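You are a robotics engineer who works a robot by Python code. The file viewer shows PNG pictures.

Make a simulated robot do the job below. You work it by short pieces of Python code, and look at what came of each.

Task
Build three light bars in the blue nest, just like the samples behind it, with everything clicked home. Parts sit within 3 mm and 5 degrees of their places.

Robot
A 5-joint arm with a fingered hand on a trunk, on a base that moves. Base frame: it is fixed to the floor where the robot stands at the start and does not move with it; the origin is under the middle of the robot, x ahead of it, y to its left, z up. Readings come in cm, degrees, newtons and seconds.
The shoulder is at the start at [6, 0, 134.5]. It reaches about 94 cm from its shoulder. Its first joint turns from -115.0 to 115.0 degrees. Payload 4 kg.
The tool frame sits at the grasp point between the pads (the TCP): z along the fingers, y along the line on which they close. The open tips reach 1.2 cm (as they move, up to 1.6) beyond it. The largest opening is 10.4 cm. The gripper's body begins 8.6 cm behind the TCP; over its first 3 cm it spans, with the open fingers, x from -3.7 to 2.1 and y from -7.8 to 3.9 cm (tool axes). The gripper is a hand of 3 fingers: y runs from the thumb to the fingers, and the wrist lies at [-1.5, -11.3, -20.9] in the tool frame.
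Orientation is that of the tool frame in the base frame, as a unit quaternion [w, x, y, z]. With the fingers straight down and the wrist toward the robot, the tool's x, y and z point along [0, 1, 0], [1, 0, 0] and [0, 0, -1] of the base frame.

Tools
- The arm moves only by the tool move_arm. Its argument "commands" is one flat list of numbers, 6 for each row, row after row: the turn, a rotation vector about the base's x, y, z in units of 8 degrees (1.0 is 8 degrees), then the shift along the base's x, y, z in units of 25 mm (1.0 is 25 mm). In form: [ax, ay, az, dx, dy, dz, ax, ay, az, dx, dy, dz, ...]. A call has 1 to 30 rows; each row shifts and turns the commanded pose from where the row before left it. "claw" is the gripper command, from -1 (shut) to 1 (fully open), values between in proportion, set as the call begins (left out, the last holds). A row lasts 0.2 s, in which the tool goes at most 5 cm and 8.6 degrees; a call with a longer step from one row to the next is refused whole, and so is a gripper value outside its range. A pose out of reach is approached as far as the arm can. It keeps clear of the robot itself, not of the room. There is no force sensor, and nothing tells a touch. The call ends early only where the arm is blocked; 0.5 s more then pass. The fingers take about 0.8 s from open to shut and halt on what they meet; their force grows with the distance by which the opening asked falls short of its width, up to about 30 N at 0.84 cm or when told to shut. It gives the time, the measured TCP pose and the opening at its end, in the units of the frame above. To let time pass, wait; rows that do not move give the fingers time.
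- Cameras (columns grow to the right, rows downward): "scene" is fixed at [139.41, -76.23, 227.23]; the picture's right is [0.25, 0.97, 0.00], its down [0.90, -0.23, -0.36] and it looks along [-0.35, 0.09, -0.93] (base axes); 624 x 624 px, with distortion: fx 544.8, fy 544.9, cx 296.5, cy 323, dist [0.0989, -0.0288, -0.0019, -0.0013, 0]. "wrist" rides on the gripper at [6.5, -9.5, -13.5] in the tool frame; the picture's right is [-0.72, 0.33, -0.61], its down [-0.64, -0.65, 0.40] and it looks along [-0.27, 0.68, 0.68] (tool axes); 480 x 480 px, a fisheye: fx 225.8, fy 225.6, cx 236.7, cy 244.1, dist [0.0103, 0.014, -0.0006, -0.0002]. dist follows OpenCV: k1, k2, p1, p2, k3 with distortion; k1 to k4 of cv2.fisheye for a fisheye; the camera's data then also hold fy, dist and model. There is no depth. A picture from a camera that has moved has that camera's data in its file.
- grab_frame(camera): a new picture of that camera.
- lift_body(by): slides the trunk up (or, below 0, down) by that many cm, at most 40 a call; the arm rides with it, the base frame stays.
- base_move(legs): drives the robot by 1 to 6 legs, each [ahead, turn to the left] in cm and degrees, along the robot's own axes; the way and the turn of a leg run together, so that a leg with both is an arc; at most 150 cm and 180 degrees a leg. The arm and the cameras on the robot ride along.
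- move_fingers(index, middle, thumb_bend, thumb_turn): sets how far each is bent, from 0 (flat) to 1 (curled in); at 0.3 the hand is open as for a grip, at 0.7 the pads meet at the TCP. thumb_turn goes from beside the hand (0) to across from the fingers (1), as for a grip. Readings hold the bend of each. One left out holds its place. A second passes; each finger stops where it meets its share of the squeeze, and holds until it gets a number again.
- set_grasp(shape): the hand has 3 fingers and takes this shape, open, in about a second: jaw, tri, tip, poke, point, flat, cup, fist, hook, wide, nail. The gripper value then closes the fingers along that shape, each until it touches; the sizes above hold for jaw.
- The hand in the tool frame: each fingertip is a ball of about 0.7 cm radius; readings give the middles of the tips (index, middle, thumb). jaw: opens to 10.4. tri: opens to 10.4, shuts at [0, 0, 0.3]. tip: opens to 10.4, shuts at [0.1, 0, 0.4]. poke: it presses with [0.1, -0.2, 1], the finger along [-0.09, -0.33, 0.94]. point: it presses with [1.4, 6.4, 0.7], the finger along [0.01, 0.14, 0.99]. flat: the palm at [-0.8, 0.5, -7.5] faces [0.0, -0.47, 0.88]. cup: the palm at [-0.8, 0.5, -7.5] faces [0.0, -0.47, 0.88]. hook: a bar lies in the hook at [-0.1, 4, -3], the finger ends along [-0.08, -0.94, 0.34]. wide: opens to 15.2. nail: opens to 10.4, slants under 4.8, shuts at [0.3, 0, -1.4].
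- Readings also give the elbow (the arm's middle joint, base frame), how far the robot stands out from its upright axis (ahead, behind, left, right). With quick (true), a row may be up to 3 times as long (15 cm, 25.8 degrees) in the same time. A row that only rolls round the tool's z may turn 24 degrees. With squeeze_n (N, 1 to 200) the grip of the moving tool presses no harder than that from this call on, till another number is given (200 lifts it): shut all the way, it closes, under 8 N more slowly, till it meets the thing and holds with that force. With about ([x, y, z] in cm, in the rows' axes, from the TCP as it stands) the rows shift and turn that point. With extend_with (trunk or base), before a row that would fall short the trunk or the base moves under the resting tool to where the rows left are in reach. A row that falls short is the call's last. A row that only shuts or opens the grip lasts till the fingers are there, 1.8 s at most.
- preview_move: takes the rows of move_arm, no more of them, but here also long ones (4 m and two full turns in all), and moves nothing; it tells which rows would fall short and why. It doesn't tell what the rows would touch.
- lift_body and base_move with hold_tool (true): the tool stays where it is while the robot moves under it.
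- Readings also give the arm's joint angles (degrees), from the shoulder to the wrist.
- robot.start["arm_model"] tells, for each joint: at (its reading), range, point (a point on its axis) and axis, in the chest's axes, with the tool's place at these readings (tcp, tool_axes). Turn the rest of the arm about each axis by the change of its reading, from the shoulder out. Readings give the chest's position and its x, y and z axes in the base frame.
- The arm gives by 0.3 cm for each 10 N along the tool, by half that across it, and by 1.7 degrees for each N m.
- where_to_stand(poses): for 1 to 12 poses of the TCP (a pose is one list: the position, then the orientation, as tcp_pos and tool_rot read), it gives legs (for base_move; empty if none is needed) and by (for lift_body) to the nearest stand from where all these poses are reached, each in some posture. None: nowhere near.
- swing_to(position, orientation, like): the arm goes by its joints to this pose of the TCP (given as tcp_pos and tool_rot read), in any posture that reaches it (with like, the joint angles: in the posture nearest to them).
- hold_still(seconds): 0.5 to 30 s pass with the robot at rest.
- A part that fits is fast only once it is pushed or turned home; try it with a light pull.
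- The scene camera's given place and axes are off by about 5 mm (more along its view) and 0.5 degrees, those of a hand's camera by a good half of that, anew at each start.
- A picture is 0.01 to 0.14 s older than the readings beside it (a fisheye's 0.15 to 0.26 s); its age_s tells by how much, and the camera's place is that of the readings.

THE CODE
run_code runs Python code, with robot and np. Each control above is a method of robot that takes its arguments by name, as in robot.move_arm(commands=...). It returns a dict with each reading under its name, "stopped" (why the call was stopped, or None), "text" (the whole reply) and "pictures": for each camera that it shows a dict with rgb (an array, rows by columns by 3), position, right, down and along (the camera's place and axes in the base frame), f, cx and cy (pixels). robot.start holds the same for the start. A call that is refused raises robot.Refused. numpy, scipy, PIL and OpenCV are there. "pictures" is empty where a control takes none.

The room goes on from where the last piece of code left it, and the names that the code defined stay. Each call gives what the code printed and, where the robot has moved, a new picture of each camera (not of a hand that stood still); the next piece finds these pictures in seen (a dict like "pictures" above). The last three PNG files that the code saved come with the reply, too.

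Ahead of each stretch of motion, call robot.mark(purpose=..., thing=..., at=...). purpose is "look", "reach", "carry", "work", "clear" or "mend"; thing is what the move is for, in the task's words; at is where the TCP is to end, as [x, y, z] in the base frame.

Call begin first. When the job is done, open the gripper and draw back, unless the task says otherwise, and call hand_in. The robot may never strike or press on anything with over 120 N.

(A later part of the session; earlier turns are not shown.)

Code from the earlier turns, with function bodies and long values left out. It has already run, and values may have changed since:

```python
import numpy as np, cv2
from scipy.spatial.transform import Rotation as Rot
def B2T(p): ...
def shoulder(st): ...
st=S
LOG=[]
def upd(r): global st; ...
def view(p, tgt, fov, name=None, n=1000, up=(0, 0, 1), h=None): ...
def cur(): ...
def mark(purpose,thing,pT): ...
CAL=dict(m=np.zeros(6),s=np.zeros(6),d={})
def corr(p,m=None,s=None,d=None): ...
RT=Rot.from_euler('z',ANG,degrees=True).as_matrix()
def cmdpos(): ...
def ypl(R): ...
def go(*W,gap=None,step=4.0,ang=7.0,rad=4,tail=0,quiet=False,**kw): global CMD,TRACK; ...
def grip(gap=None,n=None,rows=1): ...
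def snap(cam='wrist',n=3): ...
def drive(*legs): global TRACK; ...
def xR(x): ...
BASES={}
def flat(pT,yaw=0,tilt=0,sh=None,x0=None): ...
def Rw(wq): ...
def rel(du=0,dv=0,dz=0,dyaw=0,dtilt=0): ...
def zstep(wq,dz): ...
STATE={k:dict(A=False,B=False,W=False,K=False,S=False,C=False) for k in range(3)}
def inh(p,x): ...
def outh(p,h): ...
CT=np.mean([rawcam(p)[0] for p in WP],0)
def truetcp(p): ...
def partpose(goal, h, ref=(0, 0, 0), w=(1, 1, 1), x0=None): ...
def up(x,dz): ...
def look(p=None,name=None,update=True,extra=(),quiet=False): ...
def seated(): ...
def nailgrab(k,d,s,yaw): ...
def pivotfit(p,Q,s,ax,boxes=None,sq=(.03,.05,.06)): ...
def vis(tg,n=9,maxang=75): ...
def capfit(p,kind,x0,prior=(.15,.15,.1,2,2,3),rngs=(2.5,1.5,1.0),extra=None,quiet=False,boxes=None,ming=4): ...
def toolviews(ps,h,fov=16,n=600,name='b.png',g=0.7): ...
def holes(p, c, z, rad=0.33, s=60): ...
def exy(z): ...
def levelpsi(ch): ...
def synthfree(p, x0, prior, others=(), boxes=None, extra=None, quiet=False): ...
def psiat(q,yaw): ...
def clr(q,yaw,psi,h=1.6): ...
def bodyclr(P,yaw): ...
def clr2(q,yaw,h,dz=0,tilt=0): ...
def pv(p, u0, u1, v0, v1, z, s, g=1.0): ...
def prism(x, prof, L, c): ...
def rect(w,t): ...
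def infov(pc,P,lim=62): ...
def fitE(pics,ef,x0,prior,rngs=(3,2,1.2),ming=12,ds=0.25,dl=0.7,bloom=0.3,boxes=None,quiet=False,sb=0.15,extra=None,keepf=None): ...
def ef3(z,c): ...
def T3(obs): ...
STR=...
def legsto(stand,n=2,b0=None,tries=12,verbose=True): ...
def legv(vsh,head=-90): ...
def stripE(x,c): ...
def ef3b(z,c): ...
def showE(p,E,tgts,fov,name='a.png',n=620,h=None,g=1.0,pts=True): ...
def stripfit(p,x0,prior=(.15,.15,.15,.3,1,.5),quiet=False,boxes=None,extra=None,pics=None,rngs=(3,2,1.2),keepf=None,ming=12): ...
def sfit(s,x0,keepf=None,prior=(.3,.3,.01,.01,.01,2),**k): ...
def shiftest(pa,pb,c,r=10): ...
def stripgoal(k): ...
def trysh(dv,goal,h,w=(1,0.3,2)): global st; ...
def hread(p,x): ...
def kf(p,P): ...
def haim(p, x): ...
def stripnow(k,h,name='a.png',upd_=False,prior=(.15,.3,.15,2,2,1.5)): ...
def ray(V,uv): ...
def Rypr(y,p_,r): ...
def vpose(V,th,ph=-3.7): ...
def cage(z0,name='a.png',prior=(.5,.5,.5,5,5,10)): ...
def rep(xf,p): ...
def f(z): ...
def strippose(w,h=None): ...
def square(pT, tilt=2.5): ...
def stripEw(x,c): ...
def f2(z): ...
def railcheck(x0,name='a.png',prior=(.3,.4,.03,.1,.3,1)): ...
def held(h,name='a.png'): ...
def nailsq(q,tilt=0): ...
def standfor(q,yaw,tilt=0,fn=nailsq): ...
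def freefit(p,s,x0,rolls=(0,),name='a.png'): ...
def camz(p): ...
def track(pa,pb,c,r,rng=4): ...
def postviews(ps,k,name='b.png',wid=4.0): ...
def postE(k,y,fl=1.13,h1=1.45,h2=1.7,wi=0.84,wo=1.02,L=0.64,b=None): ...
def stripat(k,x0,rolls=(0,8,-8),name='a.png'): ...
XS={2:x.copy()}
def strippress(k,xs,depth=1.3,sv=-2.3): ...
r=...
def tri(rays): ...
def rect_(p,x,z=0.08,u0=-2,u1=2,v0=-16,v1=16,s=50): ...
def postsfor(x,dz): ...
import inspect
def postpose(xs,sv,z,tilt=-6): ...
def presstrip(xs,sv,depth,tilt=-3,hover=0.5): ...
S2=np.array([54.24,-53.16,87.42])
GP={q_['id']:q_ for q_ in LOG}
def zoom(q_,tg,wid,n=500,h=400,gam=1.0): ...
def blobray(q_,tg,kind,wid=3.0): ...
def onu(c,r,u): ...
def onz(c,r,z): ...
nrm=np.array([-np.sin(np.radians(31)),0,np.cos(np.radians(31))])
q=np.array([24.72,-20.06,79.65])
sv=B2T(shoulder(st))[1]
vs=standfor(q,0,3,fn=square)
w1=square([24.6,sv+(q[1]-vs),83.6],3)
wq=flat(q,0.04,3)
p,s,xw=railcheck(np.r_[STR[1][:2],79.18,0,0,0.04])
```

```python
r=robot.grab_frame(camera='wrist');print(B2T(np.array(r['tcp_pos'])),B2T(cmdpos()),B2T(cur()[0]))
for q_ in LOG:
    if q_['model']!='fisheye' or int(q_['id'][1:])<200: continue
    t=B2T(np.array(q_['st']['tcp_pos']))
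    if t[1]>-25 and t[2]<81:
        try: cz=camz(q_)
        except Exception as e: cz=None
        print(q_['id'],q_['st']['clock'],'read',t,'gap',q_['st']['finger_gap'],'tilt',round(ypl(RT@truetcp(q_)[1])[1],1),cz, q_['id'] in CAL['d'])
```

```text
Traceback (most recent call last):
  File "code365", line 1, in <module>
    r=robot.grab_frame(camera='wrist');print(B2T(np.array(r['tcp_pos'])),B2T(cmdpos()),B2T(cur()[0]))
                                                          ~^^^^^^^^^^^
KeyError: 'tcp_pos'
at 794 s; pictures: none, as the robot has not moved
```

```python
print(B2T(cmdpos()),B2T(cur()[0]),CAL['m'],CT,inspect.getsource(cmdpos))
for q_ in LOG:
    if q_['model']!='fisheye' or int(q_['id'][1:])<200: continue
    t=B2T(np.array(q_['st']['tcp_pos']))
    if t[1]>-25 and t[2]<81:
        try: cz=camz(q_)
        except Exception as e: cz=None
        print(q_['id'],q_['st']['clock'],'read',t,'gap',q_['st']['finger_gap'],'tilt',round(ypl(RT@truetcp(q_)[1])[1],1),cz, q_['id'] in CAL['d'])
```

```text
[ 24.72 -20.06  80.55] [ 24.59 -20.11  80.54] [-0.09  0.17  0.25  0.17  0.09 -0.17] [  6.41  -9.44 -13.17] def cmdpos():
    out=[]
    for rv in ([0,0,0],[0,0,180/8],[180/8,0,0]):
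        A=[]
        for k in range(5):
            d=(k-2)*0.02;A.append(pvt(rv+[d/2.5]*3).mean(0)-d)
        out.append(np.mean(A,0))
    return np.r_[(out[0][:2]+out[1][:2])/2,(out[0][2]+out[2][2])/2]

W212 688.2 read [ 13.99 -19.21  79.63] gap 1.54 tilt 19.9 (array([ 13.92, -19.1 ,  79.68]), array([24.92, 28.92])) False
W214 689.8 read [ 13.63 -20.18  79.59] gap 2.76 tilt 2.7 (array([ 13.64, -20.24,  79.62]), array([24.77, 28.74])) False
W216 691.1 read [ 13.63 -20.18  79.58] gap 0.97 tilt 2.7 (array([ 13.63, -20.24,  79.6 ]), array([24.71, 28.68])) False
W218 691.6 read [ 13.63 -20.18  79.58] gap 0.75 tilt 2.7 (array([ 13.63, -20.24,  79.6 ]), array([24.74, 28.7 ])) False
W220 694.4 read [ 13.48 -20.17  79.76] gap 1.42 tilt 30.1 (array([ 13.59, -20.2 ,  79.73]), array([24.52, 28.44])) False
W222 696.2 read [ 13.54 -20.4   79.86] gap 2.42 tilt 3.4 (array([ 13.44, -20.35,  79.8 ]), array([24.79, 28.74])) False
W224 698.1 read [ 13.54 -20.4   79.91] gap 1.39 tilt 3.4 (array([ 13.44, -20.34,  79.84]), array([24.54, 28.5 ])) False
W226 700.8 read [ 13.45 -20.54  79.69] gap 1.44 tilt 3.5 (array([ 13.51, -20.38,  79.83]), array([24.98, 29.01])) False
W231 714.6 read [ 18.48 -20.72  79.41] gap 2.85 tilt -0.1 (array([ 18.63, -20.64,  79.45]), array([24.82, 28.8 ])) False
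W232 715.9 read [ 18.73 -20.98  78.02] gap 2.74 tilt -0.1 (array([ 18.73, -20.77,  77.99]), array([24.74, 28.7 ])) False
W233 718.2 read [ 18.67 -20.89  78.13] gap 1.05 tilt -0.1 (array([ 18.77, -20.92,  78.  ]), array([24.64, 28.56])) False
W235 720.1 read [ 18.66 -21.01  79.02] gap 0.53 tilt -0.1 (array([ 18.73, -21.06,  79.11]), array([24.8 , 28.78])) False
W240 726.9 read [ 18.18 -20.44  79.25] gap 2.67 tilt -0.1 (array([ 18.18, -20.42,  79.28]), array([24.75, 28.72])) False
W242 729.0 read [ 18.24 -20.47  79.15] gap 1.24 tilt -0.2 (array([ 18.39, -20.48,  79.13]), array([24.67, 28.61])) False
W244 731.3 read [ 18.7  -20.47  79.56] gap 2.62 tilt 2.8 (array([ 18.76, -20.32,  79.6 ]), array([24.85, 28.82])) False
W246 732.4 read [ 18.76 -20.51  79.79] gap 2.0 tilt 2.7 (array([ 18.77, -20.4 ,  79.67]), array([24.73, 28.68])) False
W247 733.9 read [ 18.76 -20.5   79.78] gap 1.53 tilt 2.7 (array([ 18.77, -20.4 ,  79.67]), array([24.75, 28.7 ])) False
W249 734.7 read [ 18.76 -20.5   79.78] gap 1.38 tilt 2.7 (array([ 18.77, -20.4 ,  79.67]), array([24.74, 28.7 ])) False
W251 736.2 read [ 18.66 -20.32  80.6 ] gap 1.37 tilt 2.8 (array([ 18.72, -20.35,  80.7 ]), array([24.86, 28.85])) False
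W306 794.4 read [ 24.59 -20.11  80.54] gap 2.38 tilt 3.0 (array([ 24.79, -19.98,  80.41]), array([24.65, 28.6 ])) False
at 794 s; pictures: scene, wrist
```

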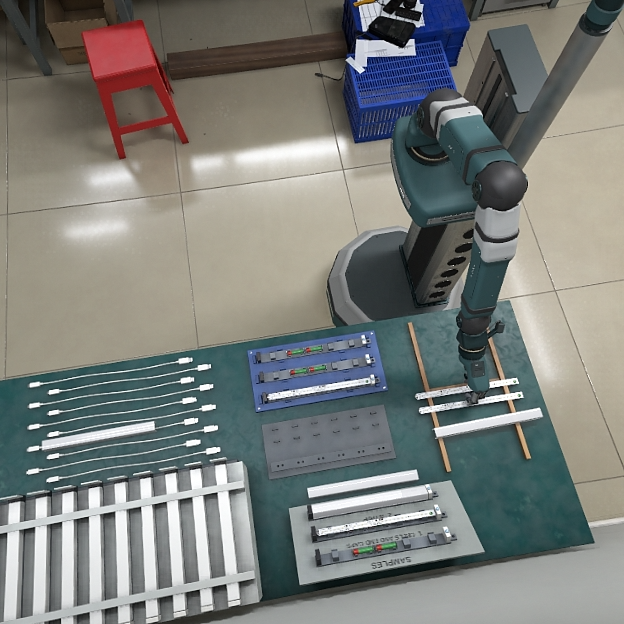

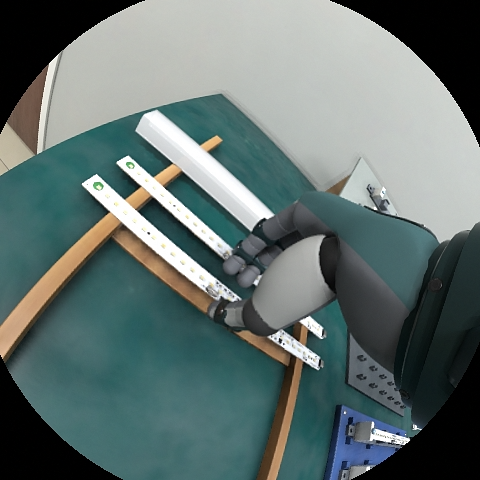

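```python
def zest(p):
    t,o=camz(p);c=B2T(corr(p)['position']);k=3.965/(o[1]-o[0]);zc=t[2]+(k-1)*(c[2]-79.26);zr=B2T(np.array(p['st']['tcp_pos']))[2]
    z=(zc+t[2]+zr)/3;k=(c[2]+z-t[2]-79.26)/(c[2]-79.26);u1=c[0]+(o[0]-c[0])*k
    print('z by spacing %.2f, camera %.2f, reading %.2f -> %.2f; tcp - strip1 in u %.2f'%(zc,t[2],zr,z,t[0]-u1),o);return z
go(rel(du=-0.03,dz=-0.82),gap=2.0,step=0.45,tail=2)
p,s,xw=railcheck(xw);zest(p)
```

```text
t 795.9 tcp [ 24.6  -20.02  79.77] yaw,tilt,lean [0.06 3.   0.05] gap 2.03 rows 5 err [-0.08  0.04  0.04] rot [-0.    0.    0.02]
fit [ 24.96 -20.27  79.17   0.     0.07  -0.2 ] 
 sd [0.01 0.05 0.01 0.01 0.01 0.07] bloom [0.14] n [100] mad 0.09
fit [ 24.8  -20.28  79.17  -0.     0.15  -0.01] 
 sd [0.02 0.03 0.03 0.1  0.29 0.09] bloom [0.05] n [72] mad 0.09
tcp [ 24.59 -20.08  79.75] tips [[26.36, -19.49, 79.4], [26.33, -21.24, 79.44], [22.73, -20.04, 79.28]] hand [0.16 3.01 0.02]
z by spacing 80.39, camera 79.75, reading 79.77 -> 79.97; tcp - strip1 in u -0.37 [24.78 28.56]
at 796 s; pictures: scene, wrist, a.png
```

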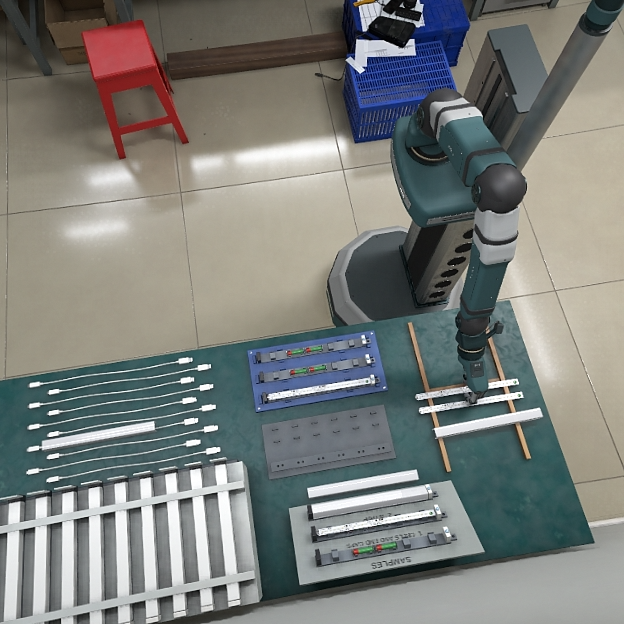

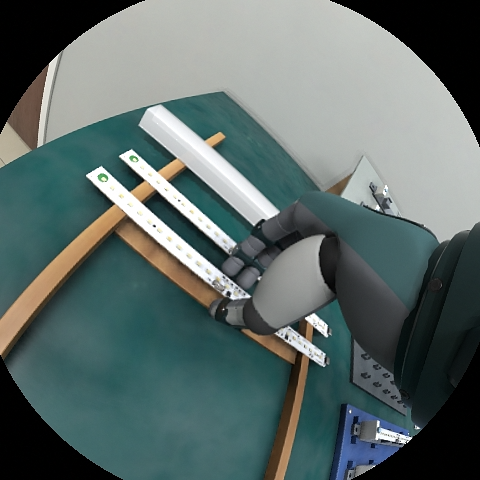

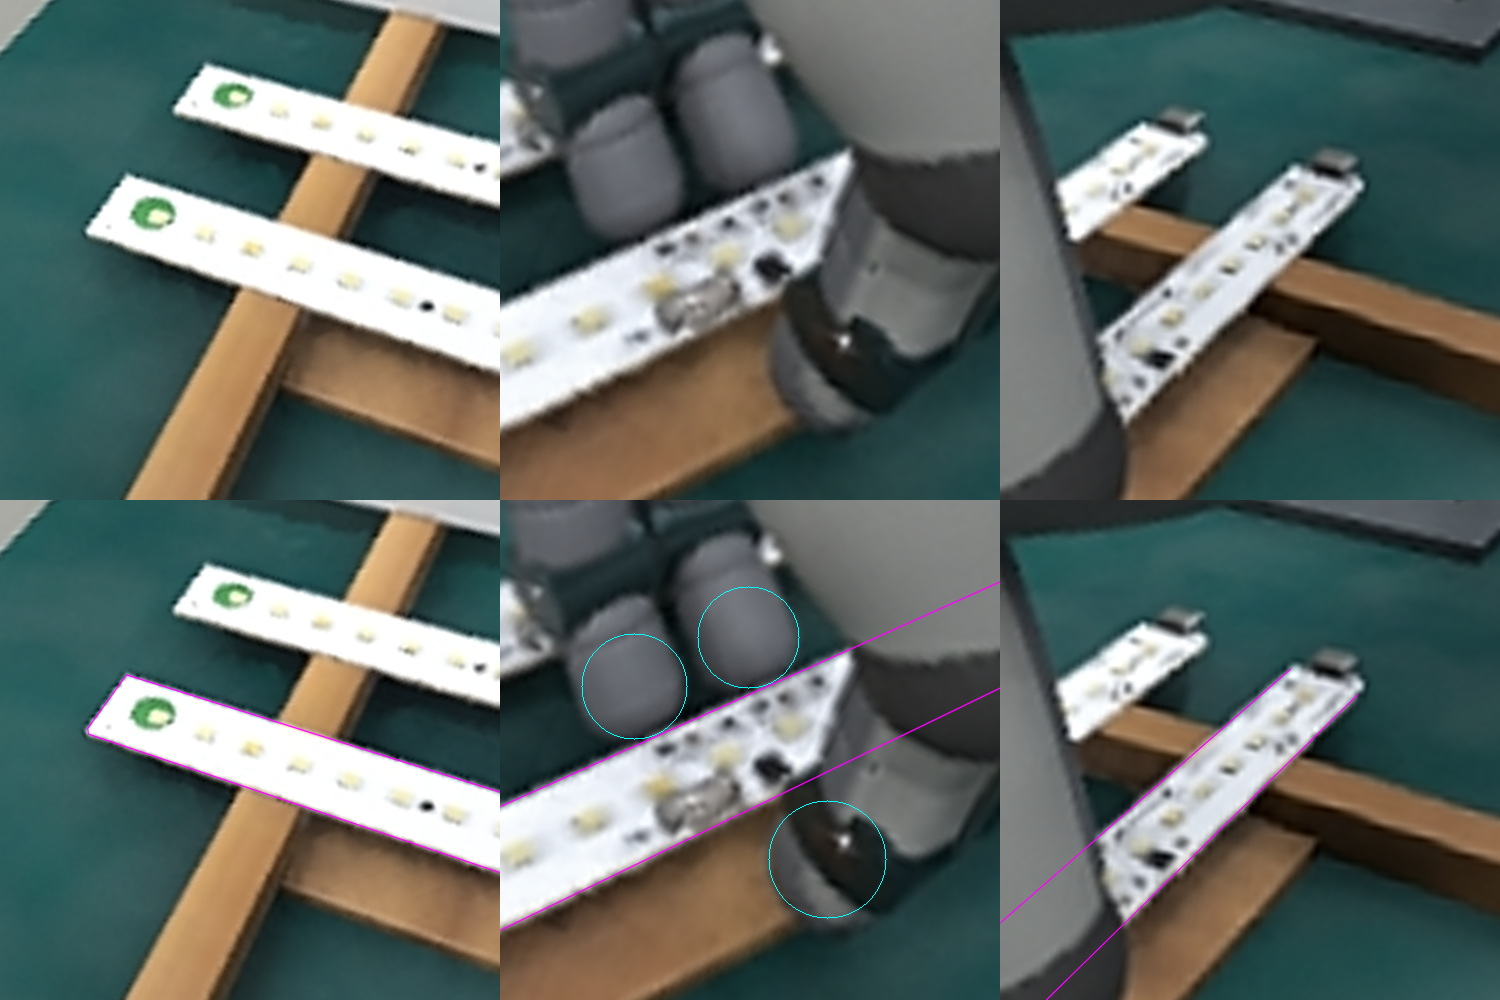

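```python
STR[1][:2]=[24.93,-20.25]
go(rel(du=0.2,dz=-0.08,dyaw=-0.15),step=0.45,tail=2)
p,s,xw=railcheck(xw);print(camz(p))
```

```text
t 796.6 tcp [ 24.81 -20.11  79.67] yaw,tilt,lean [0.06 3.   0.05] gap 2.03 rows 3 err [-0.08 -0.04  0.  ] rot [-0.11  0.    0.17]
fit [ 24.96 -20.27  79.17  -0.     0.15  -0.2 ] 
 sd [0.01 0.05 0.01 0.01 0.01 0.07] bloom [0.15] n [100] mad 0.09
fit [ 24.74 -20.22  79.16   0.     0.19  -0.07] 
 sd [0.02 0.03 0.03 0.1  0.29 0.08] bloom [0.09] n [72] mad 0.06
tcp [ 24.62 -20.05  79.64] tips [[26.4, -19.47, 79.29], [26.36, -21.22, 79.33], [22.76, -20.01, 79.17]] hand [0.11 3.06 0.03]
(array([ 24.62, -20.05,  79.64]), array([24.71, 28.51]))
at 797 s; pictures: scene, wrist, a.png
```

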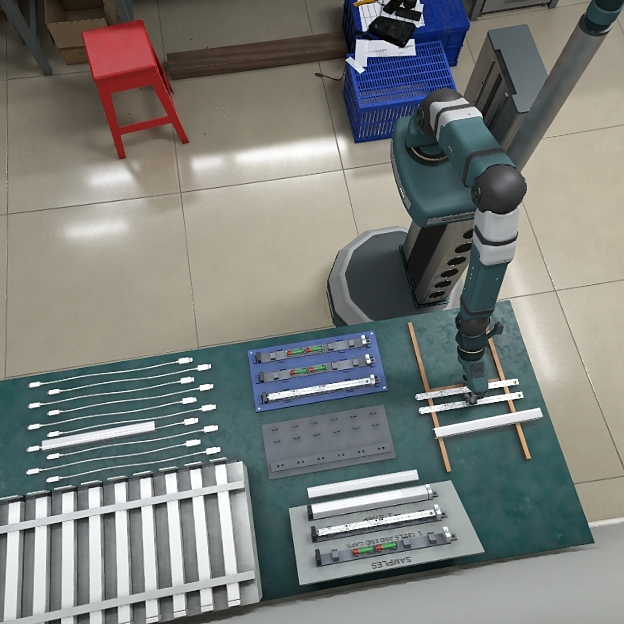

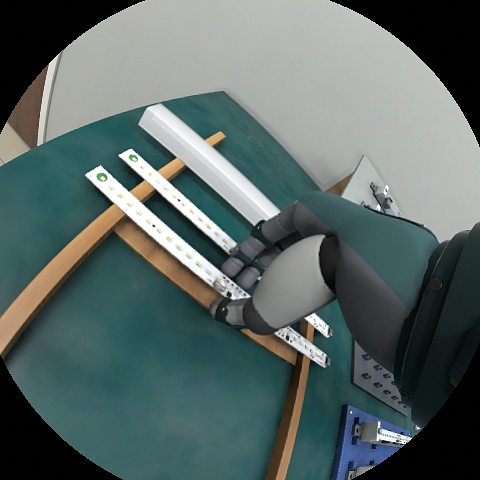

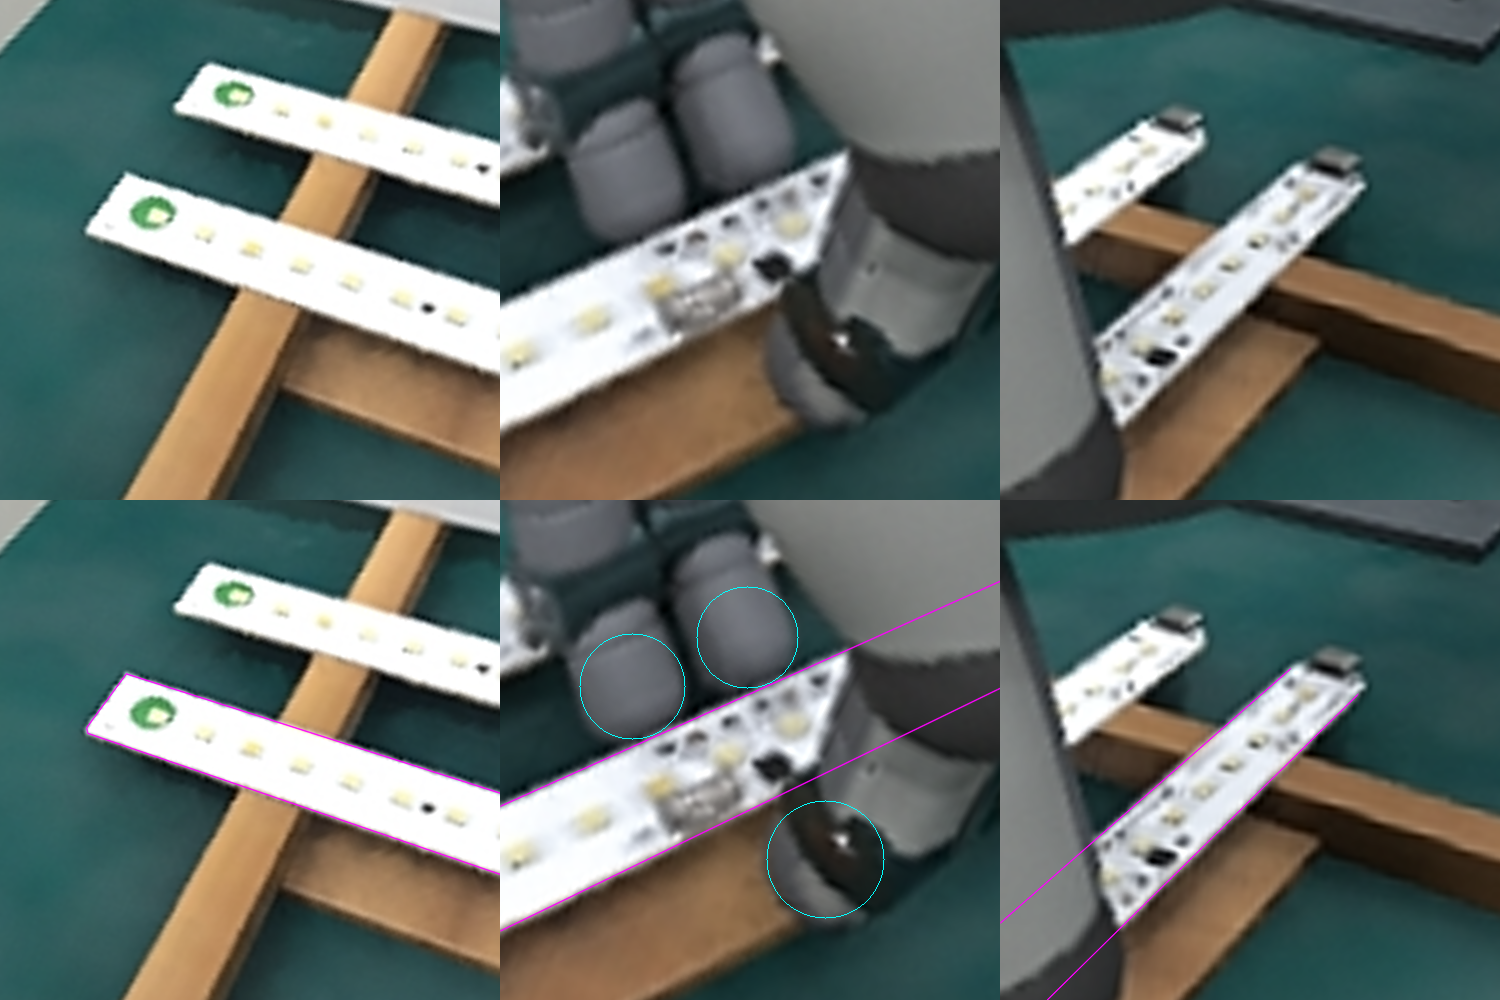

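```python
grip(0.95,n=11,rows=5)
p=snap();s=snap('scene',n=6);x,h=freefit(p,s,xw,rolls=(0,12,-12))
```

```text
t 798.2 tcp [ 24.85 -20.09  79.69] [0.06 3.   0.05] gap 1.3 bend [0.67, 0.66, 0.65, 1.0] tips [[0.58, 1.19, 0.36], [-1.13, 1.26, 0.24], [0.02, -1.43, 0.25]]
n 129 bloom [0.15 0.14] centre [ 24.85 -20.09  79.  ] yaw,pitch,roll [ 1.14 -0.09 -1.19] 
 in hand [-0.04  0.16  0.67] edges [[-0.06, -0.62, 0.64], [-0.03, 0.94, 0.69]] tips [[0.58, 1.19, 0.36], [-1.13, 1.26, 0.24], [0.02, -1.43, 0.25]] gap 1.3 hand [0.11 3.05 0.04]
at 798 s; pictures: scene, wrist, a.png
```

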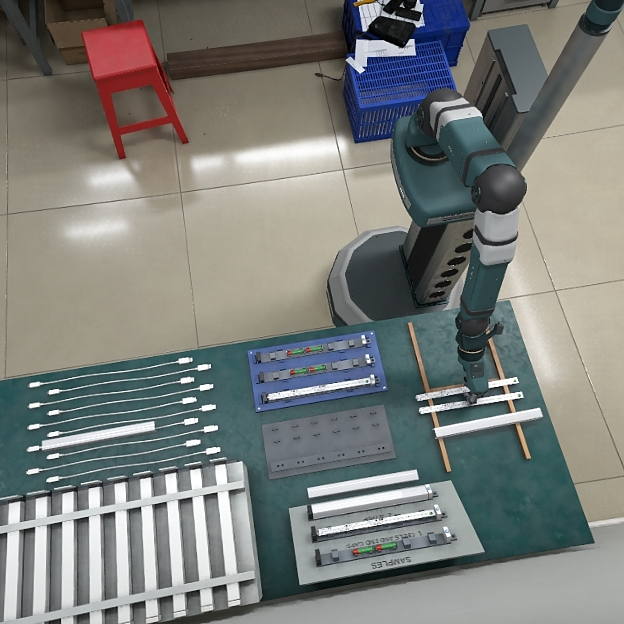

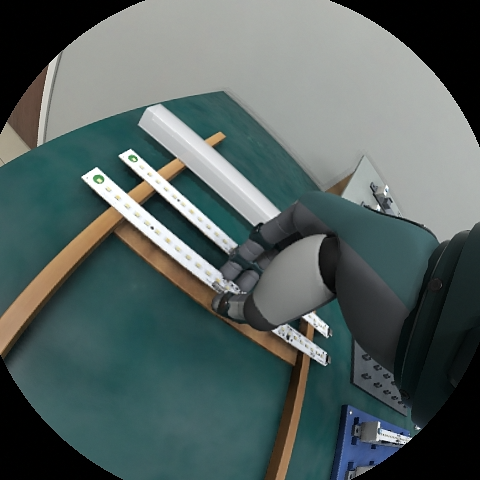

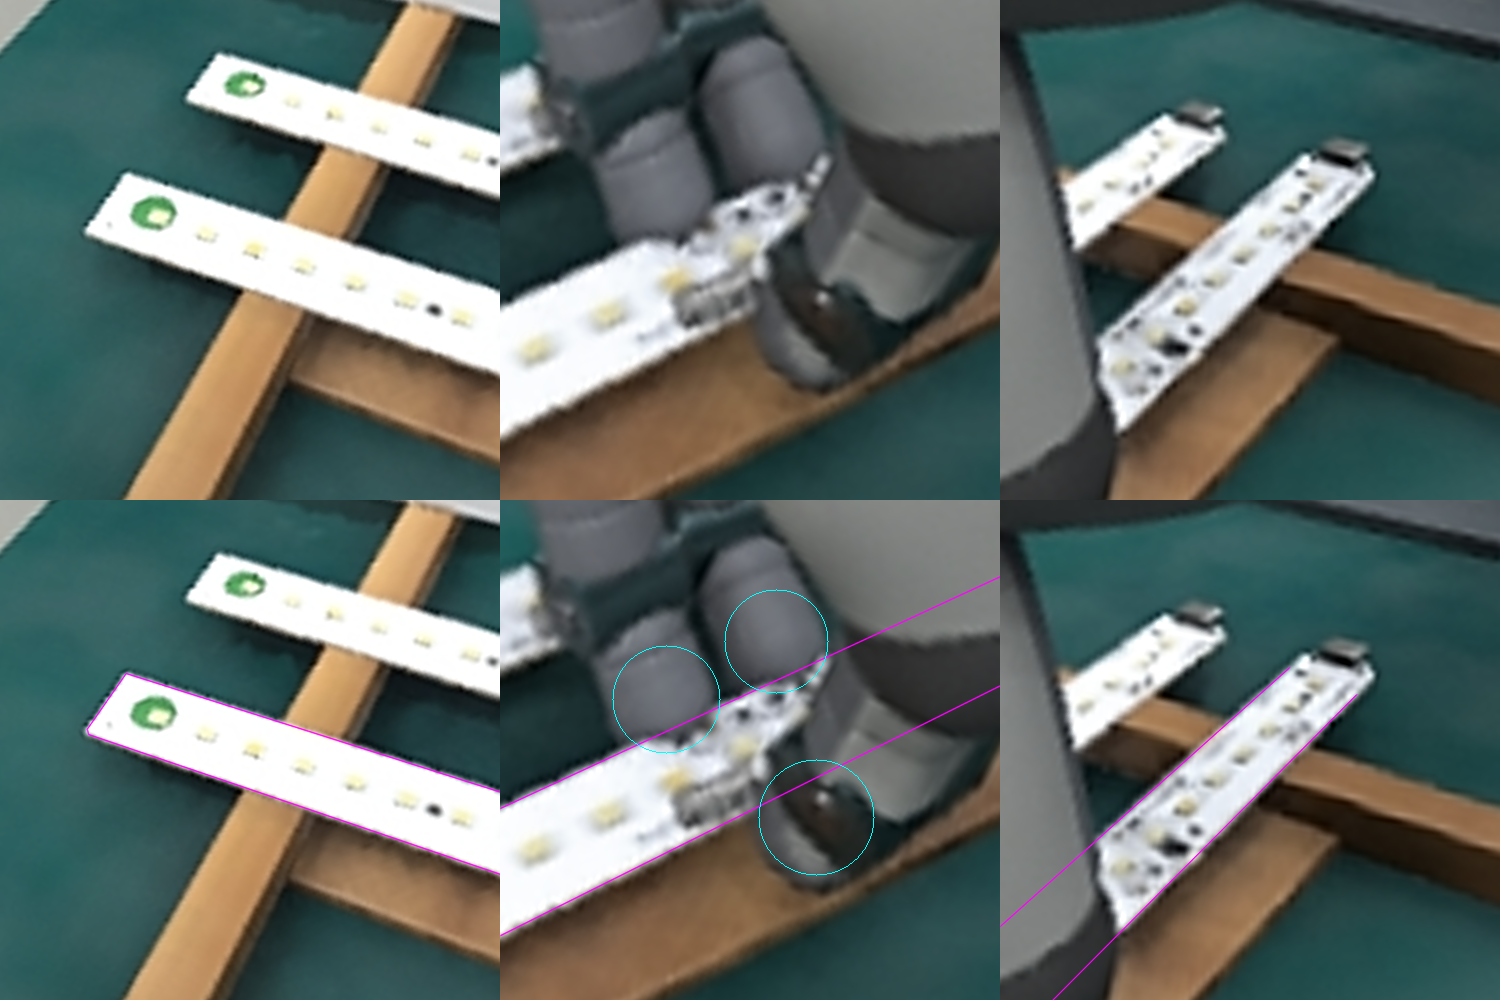

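```python
xw=stripfit(p,np.r_[24.7,-20.2,79.18,0,0,1.1],prior=(.3,.4,.001,.1,.3,1));h0=inh(p,xw);print(h0[0])
grip(n=18,rows=3)
mark('carry','LED strip',stripgoal(1)[:3]+[0,0.15,0.5])
go(rel(dz=0.9),step=0.45,tail=2)
p=snap();s=snap('scene',n=6);xl=stripfit(p,outh(p,h0),prior=(.03,.3,.3,2,6,2));h=inh(p,xl);print('in hand',h[0],Rot.from_matrix(xR(xl)).as_euler('ZXY',degrees=True),st['fingertips'],st['finger_gap'])
x,h_=freefit(p,s,xl,rolls=(0,10,-10))
```

```text
fit [ 24.71 -20.2   79.18   0.     0.01   1.21] 
 sd [0.01 0.02 0.   0.1  0.29 0.08] bloom [0.14] n [67] mad 0.08
[-0.15  0.03  0.48]
t 799.0 tcp [ 24.86 -20.1   79.69] [0.06 3.   0.05] gap 1.21 bend [0.67, 0.66, 0.65, 1.0] tips [[0.68, 1.22, 0.35], [-1.09, 1.19, 0.4], [0.02, -1.43, 0.25]]
t 800.3 tcp [ 24.8  -20.05  80.46] yaw,tilt,lean [0.06 3.   0.05] gap 1.2 rows 6 err [-0.09  0.02 -0.1 ] rot [-0.11  0.    0.17]
fit [ 24.78 -20.52  79.99   2.    -0.44   2.91] 
 sd [0.03 0.08 0.04 0.54 1.36 0.42] bloom [0.13] n [62] mad 0.06
in hand [-0.43  0.03  0.51] [ 2.92  1.99 -0.49] [[0.68, 1.22, 0.35], [-1.06, 1.35, 0.35], [-0.15, -1.36, 0.33]] 1.2
n 127 bloom [0.15 0.15] centre [ 24.84 -20.15  79.9 ] yaw,pitch,roll [ 2.94  2.02 -1.14] 
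 in hand [-0.06  0.09  0.6 ] edges [[-0.1, -0.69, 0.58], [-0.02, 0.87, 0.63]] tips [[0.68, 1.22, 0.35], [-1.06, 1.35, 0.35], [-0.15, -1.36, 0.33]] gap 1.2 hand [0.16 3.06 0.04]
at 800 s; pictures: scene, wrist, a.png
```

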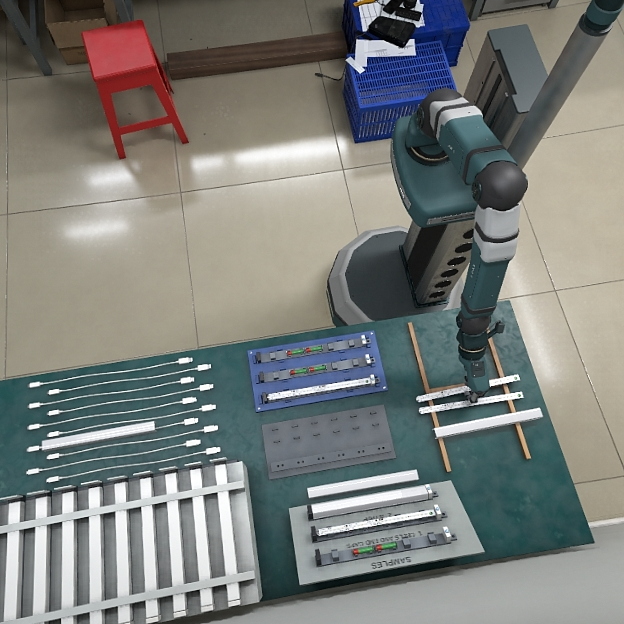

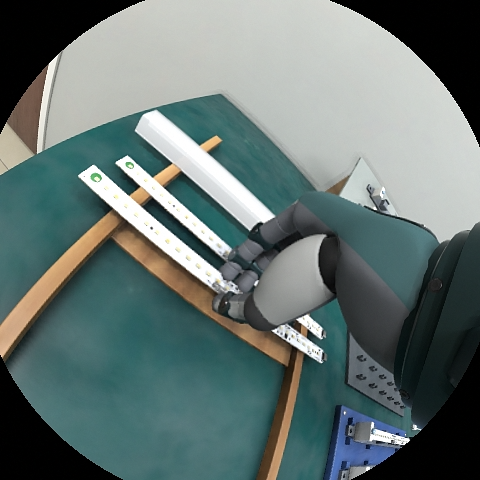

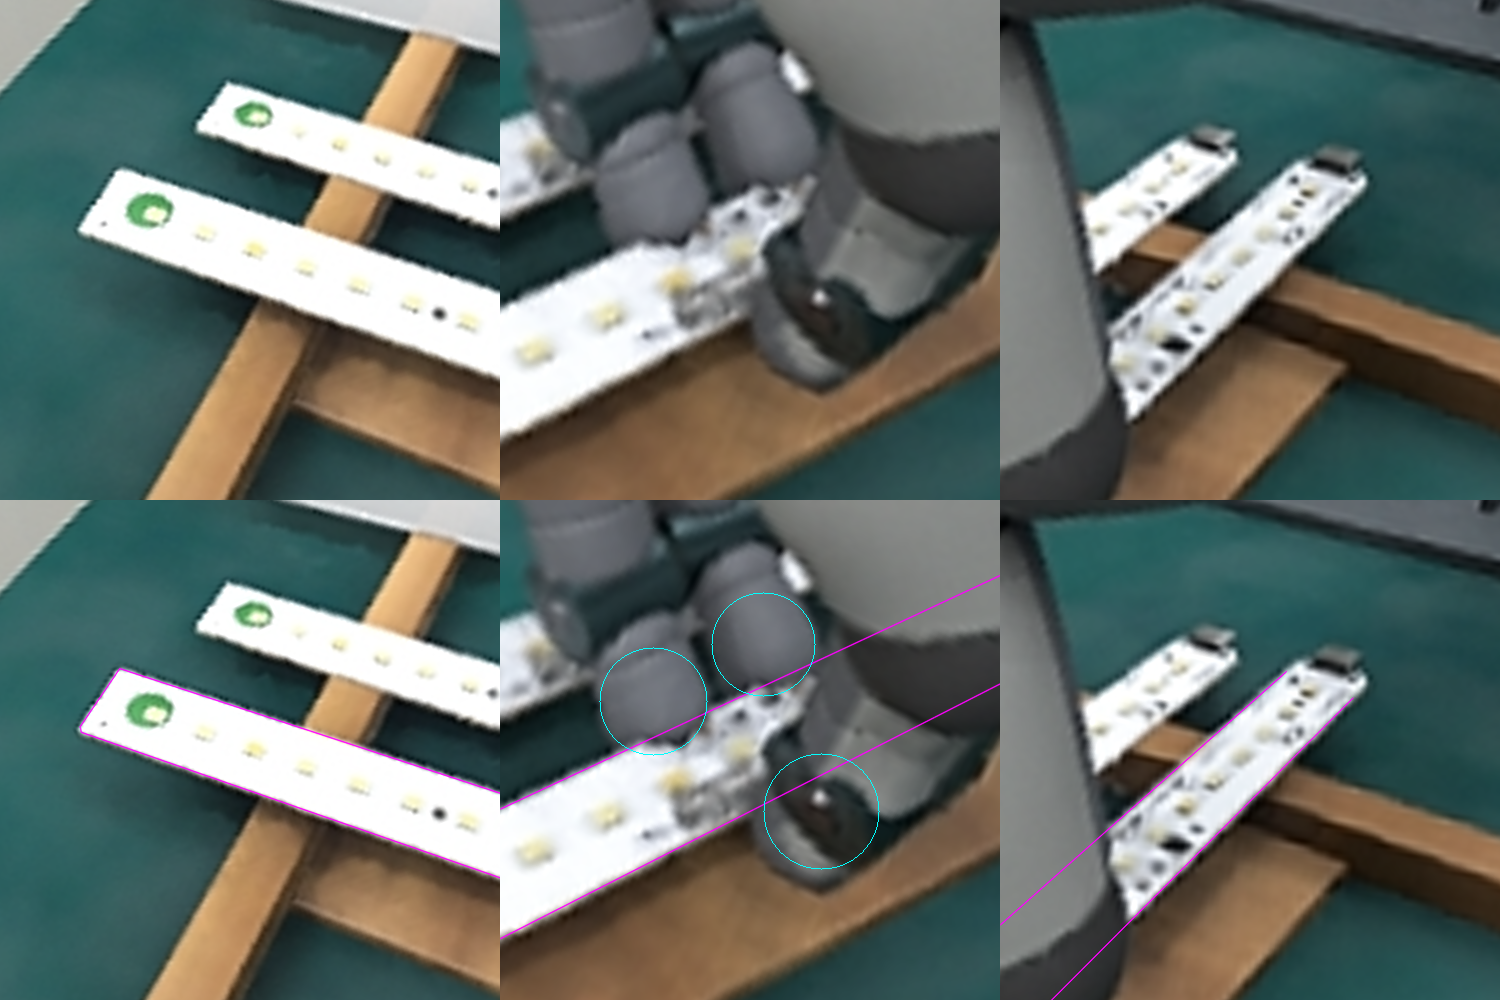

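```python
pc=B2T(cmdpos());sv=B2T(shoulder(st))[1]
w1=flat([12.7,sv+1.5,84.0],0,3)
go(rel(dz=1.6),w1,step=1.6,rad=1.5,tail=2)
p=snap();s=snap('scene',n=6);x,H=freefit(p,s,outh(p,h_),rolls=(0,8,-8))
for vs in(-65,-64,-63,-62,-61,-60,-59,-58): 
    q_,e=trysh(vs-sv,stripgoal(1),H);print(vs,np.round(q_,2),e)
```

```text
t 802.8 tcp [ 12.69 -20.37  83.85] yaw,tilt,lean [0.06 3.   0.05] gap 1.09 rows 12 err [-0.01 -0.19 -0.15] rot [0.05 0.   0.07]
n 128 bloom [0.15 0.14] centre [ 12.69 -20.29  83.28] yaw,pitch,roll [0.49 0.56 0.43] 
 in hand [-0.16  0.01  0.49] edges [[-0.16, -0.77, 0.44], [-0.15, 0.78, 0.54]] tips [[0.58, 1.22, 0.41], [-1.09, 1.2, 0.42], [-0.02, -1.38, 0.31]] gap 1.09 hand [0.13 3.04 0.09]
-65 [ 12.58 -16.94  81.14  37.87  -4.23] [3.06 2.68 0.57]
-64 [ 12.57 -17.93  81.13  39.06  -3.  ] [2.36 1.46 0.45]
-63 [ 12.57 -18.92  81.13  39.91  -1.76] [1.6  0.57 0.31]
-62 [ 12.56 -19.92  81.13  40.39  -0.52] [0.8  0.08 0.16]
-61 [ 12.56 -20.91  81.13  40.48   0.73] [-0.01  0.   -0.  ]
-60 [ 12.57 -21.9   81.13  40.16   1.98] [-0.81  0.34 -0.16]
-59 [ 12.57 -22.9   81.12  39.46   3.22] [-1.57  1.07 -0.3 ]
-58 [ 12.58 -23.89  81.12  38.43   4.46] [-2.29  2.14 -0.43]
at 803 s; pictures: scene, wrist, a.png
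```

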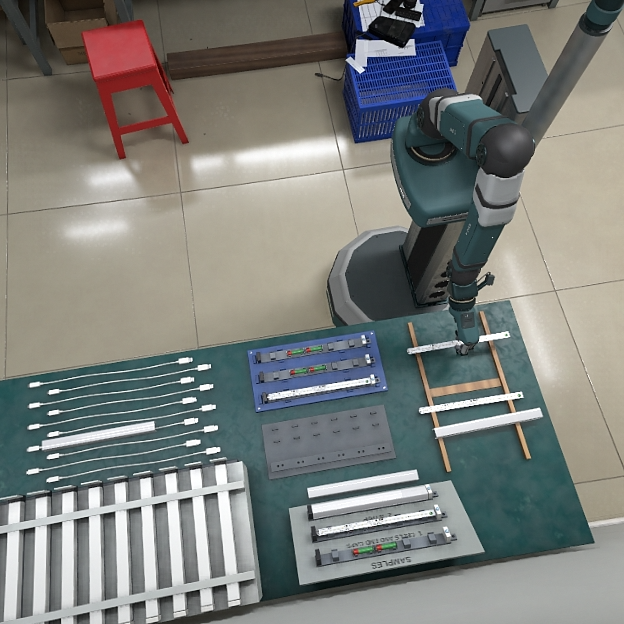

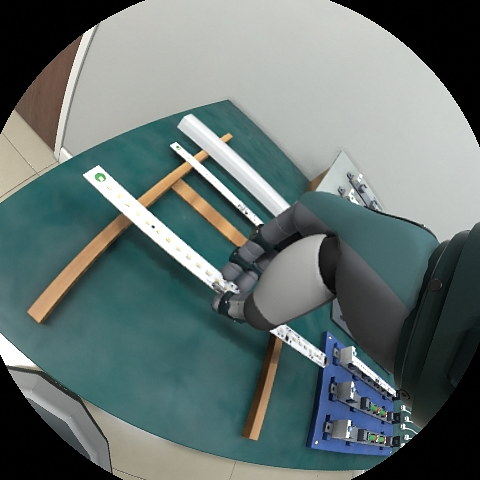

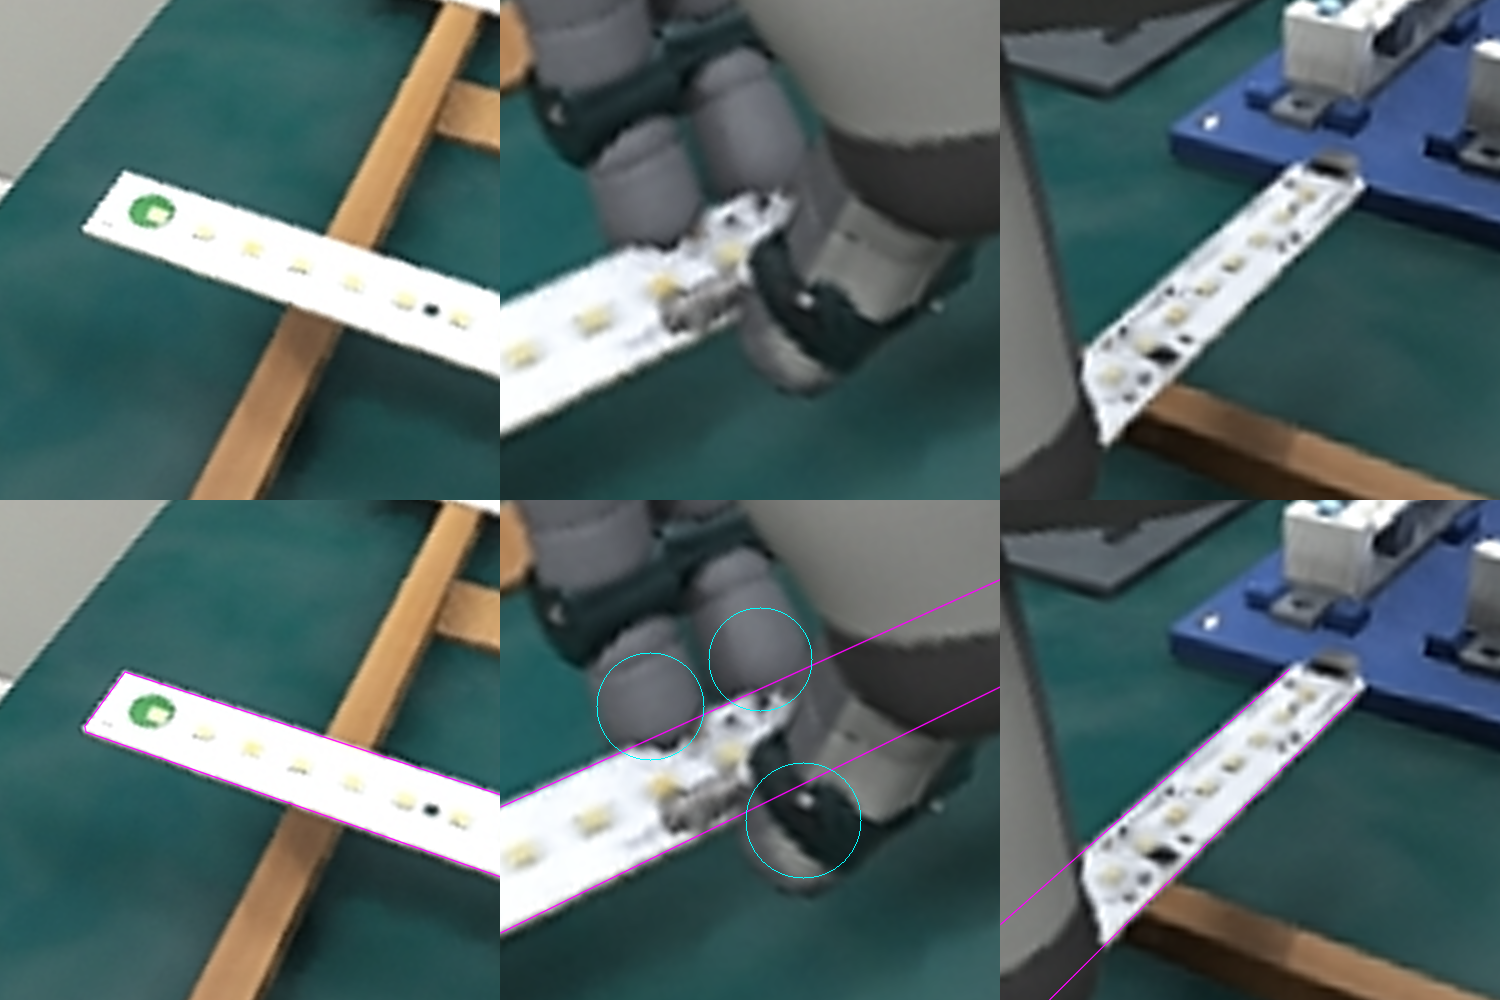

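```python
L=legv(-61.2);print(L)
drive(L);upd(robot.hold_still(seconds=0.5));print(B2T(shoulder(st)),B2T(cur()[0]),st['finger_gap'])
p=snap();look(p,update=False);x0=outh(p,H)
p,x,g,H=stripat(1,[x0],rolls=(0,6,-6))
w=partpose(up(g,1.7),H,w=(0.3,0.3,2));print(w,partpose.err)
```

```text
[39.518070248064674, -0.46999999999999886]
t 805.1 tcpT [ 13.08 -59.44  83.87] al,th,ph,off [ 0.3  40.   -0.21 -0.11] gap 1.09 shT [-34.58 -61.16 118.39] head -89.43 q [-89.7, 46.9, 0.0, 126.4, 0.0, -33.3, 0.0]
[-34.58 -61.12 118.4 ] [ 13.08 -59.4   83.75] 1.09
W318 d [ 0.03  0.2   0.08 -0.12  0.05  0.07] sd [0.01 0.02 0.01] holes 1 mad 0.08 bases [[6.8, -60.54, 0.03], [12.59, -60.52, 0.05], [18.42, -60.47, -0.13]]
   true tcp [ 13.09 -59.29  83.89] true-aim [0.05 0.02 0.07] ypl [ 0.15  3.   -0.09]
n 128 bloom [0.15 0.13] centre [ 13.09 -59.48  83.44] yaw,pitch,roll [0.62 0.49 1.03] 
 in hand [-0.19 -0.02  0.45] edges [[-0.2, -0.79, 0.4], [-0.19, 0.76, 0.5]] tips [[0.58, 1.22, 0.41], [-1.09, 1.2, 0.42], [-0.02, -1.38, 0.31]] gap 1.09 hand [ 0.14  3.01 -0.11]
base [ 12.59 -60.53  79.43   0.     0.     0.05] err [0.5  0.88 2.8  0.49 1.03 0.57]
  at post -11.05 [0.61 0.88 2.7 ]
  at post 5.57 [0.45 0.88 2.85]
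  at post 11.58 [0.39 0.88 2.9 ]
[np.float64(12.5794797770938), np.float64(-60.16164719453365), np.float64(82.78939669141315), np.float64(41.039759088523525), np.float64(0.259800144772399)] [ 0.42 -0.    0.01]
at 806 s; pictures: scene, wrist, a.png
```

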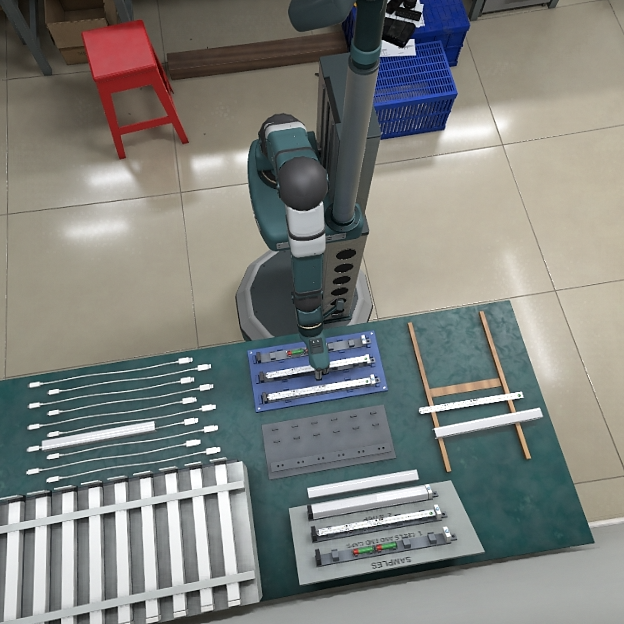

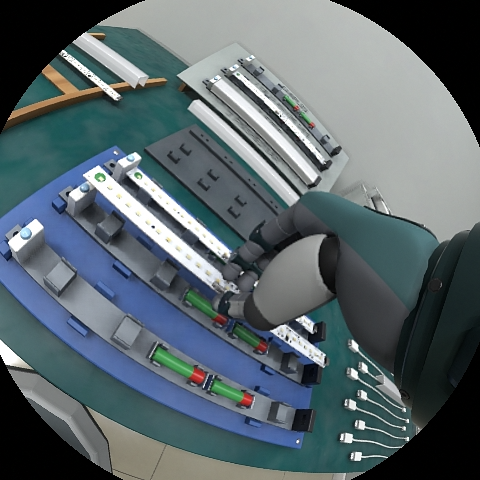

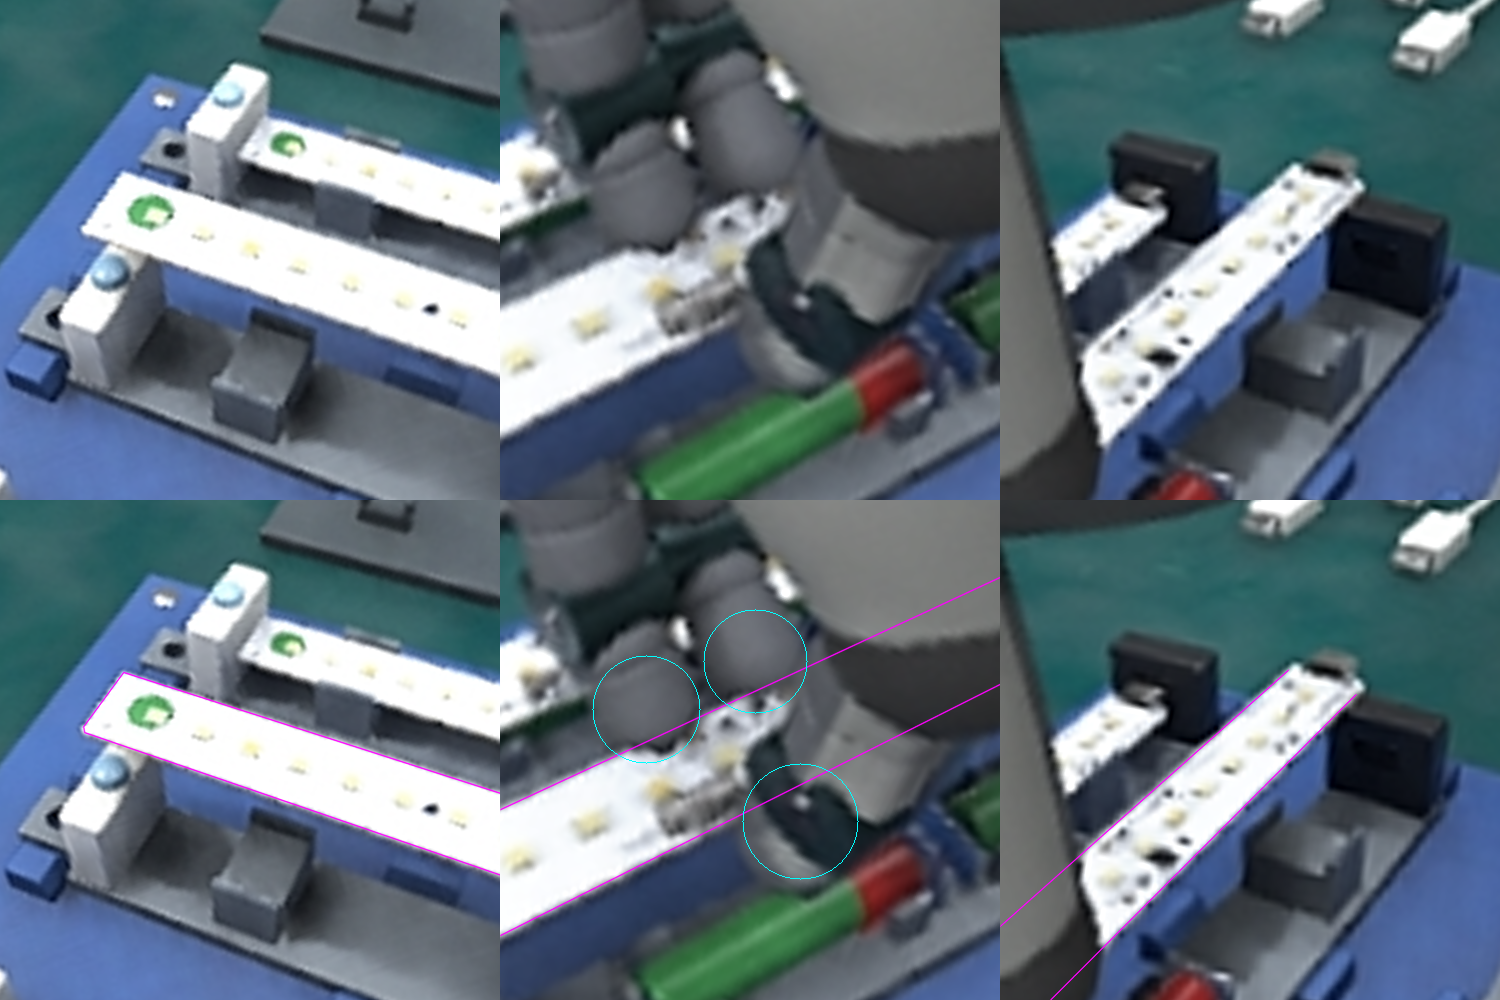

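```python
g2=g+[0,0.05,0,0,0,0]
w=partpose(up(g2,1.5),H,w=(0.3,0.3,2))
go(zstep(w,0.4),w,step=1.0,rad=0.3,tail=2)
p,x,g,H=stripat(1,[up(g2,1.5)],rolls=(0,6,-6));print(truetcp(p)[0],B2T(cmdpos()))
```

```text
t 806.9 tcp [ 12.63 -60.21  82.56] yaw,tilt,lean [-0.42  3.83 -0.22] gap 1.09 rows 5 err [ 0.05 -0.1  -0.03] rot [-0.09  0.21  0.  ]
n 123 bloom [0.15 0.13] centre [ 12.69 -60.27  82.28] yaw,pitch,roll [-0.01  0.26  0.19] 
 in hand [-0.18 -0.01  0.47] edges [[-0.19, -0.78, 0.41], [-0.17, 0.77, 0.52]] tips [[0.58, 1.22, 0.41], [-1.09, 1.2, 0.42], [-0.02, -1.38, 0.31]] gap 1.09 hand [-0.4   3.79 -0.24]
base [ 12.59 -60.51  79.43   0.     0.     0.02] err [ 0.11  0.07  1.64  0.26  0.19 -0.03]
  at post -11.05 [0.1  0.07 1.59]
  at post 5.57 [0.11 0.07 1.66]
  at post 11.58 [0.12 0.07 1.69]
[ 12.67 -60.09  82.74] [ 12.58 -60.11  82.6 ]
at 807 s; pictures: scene, wrist, a.png
```

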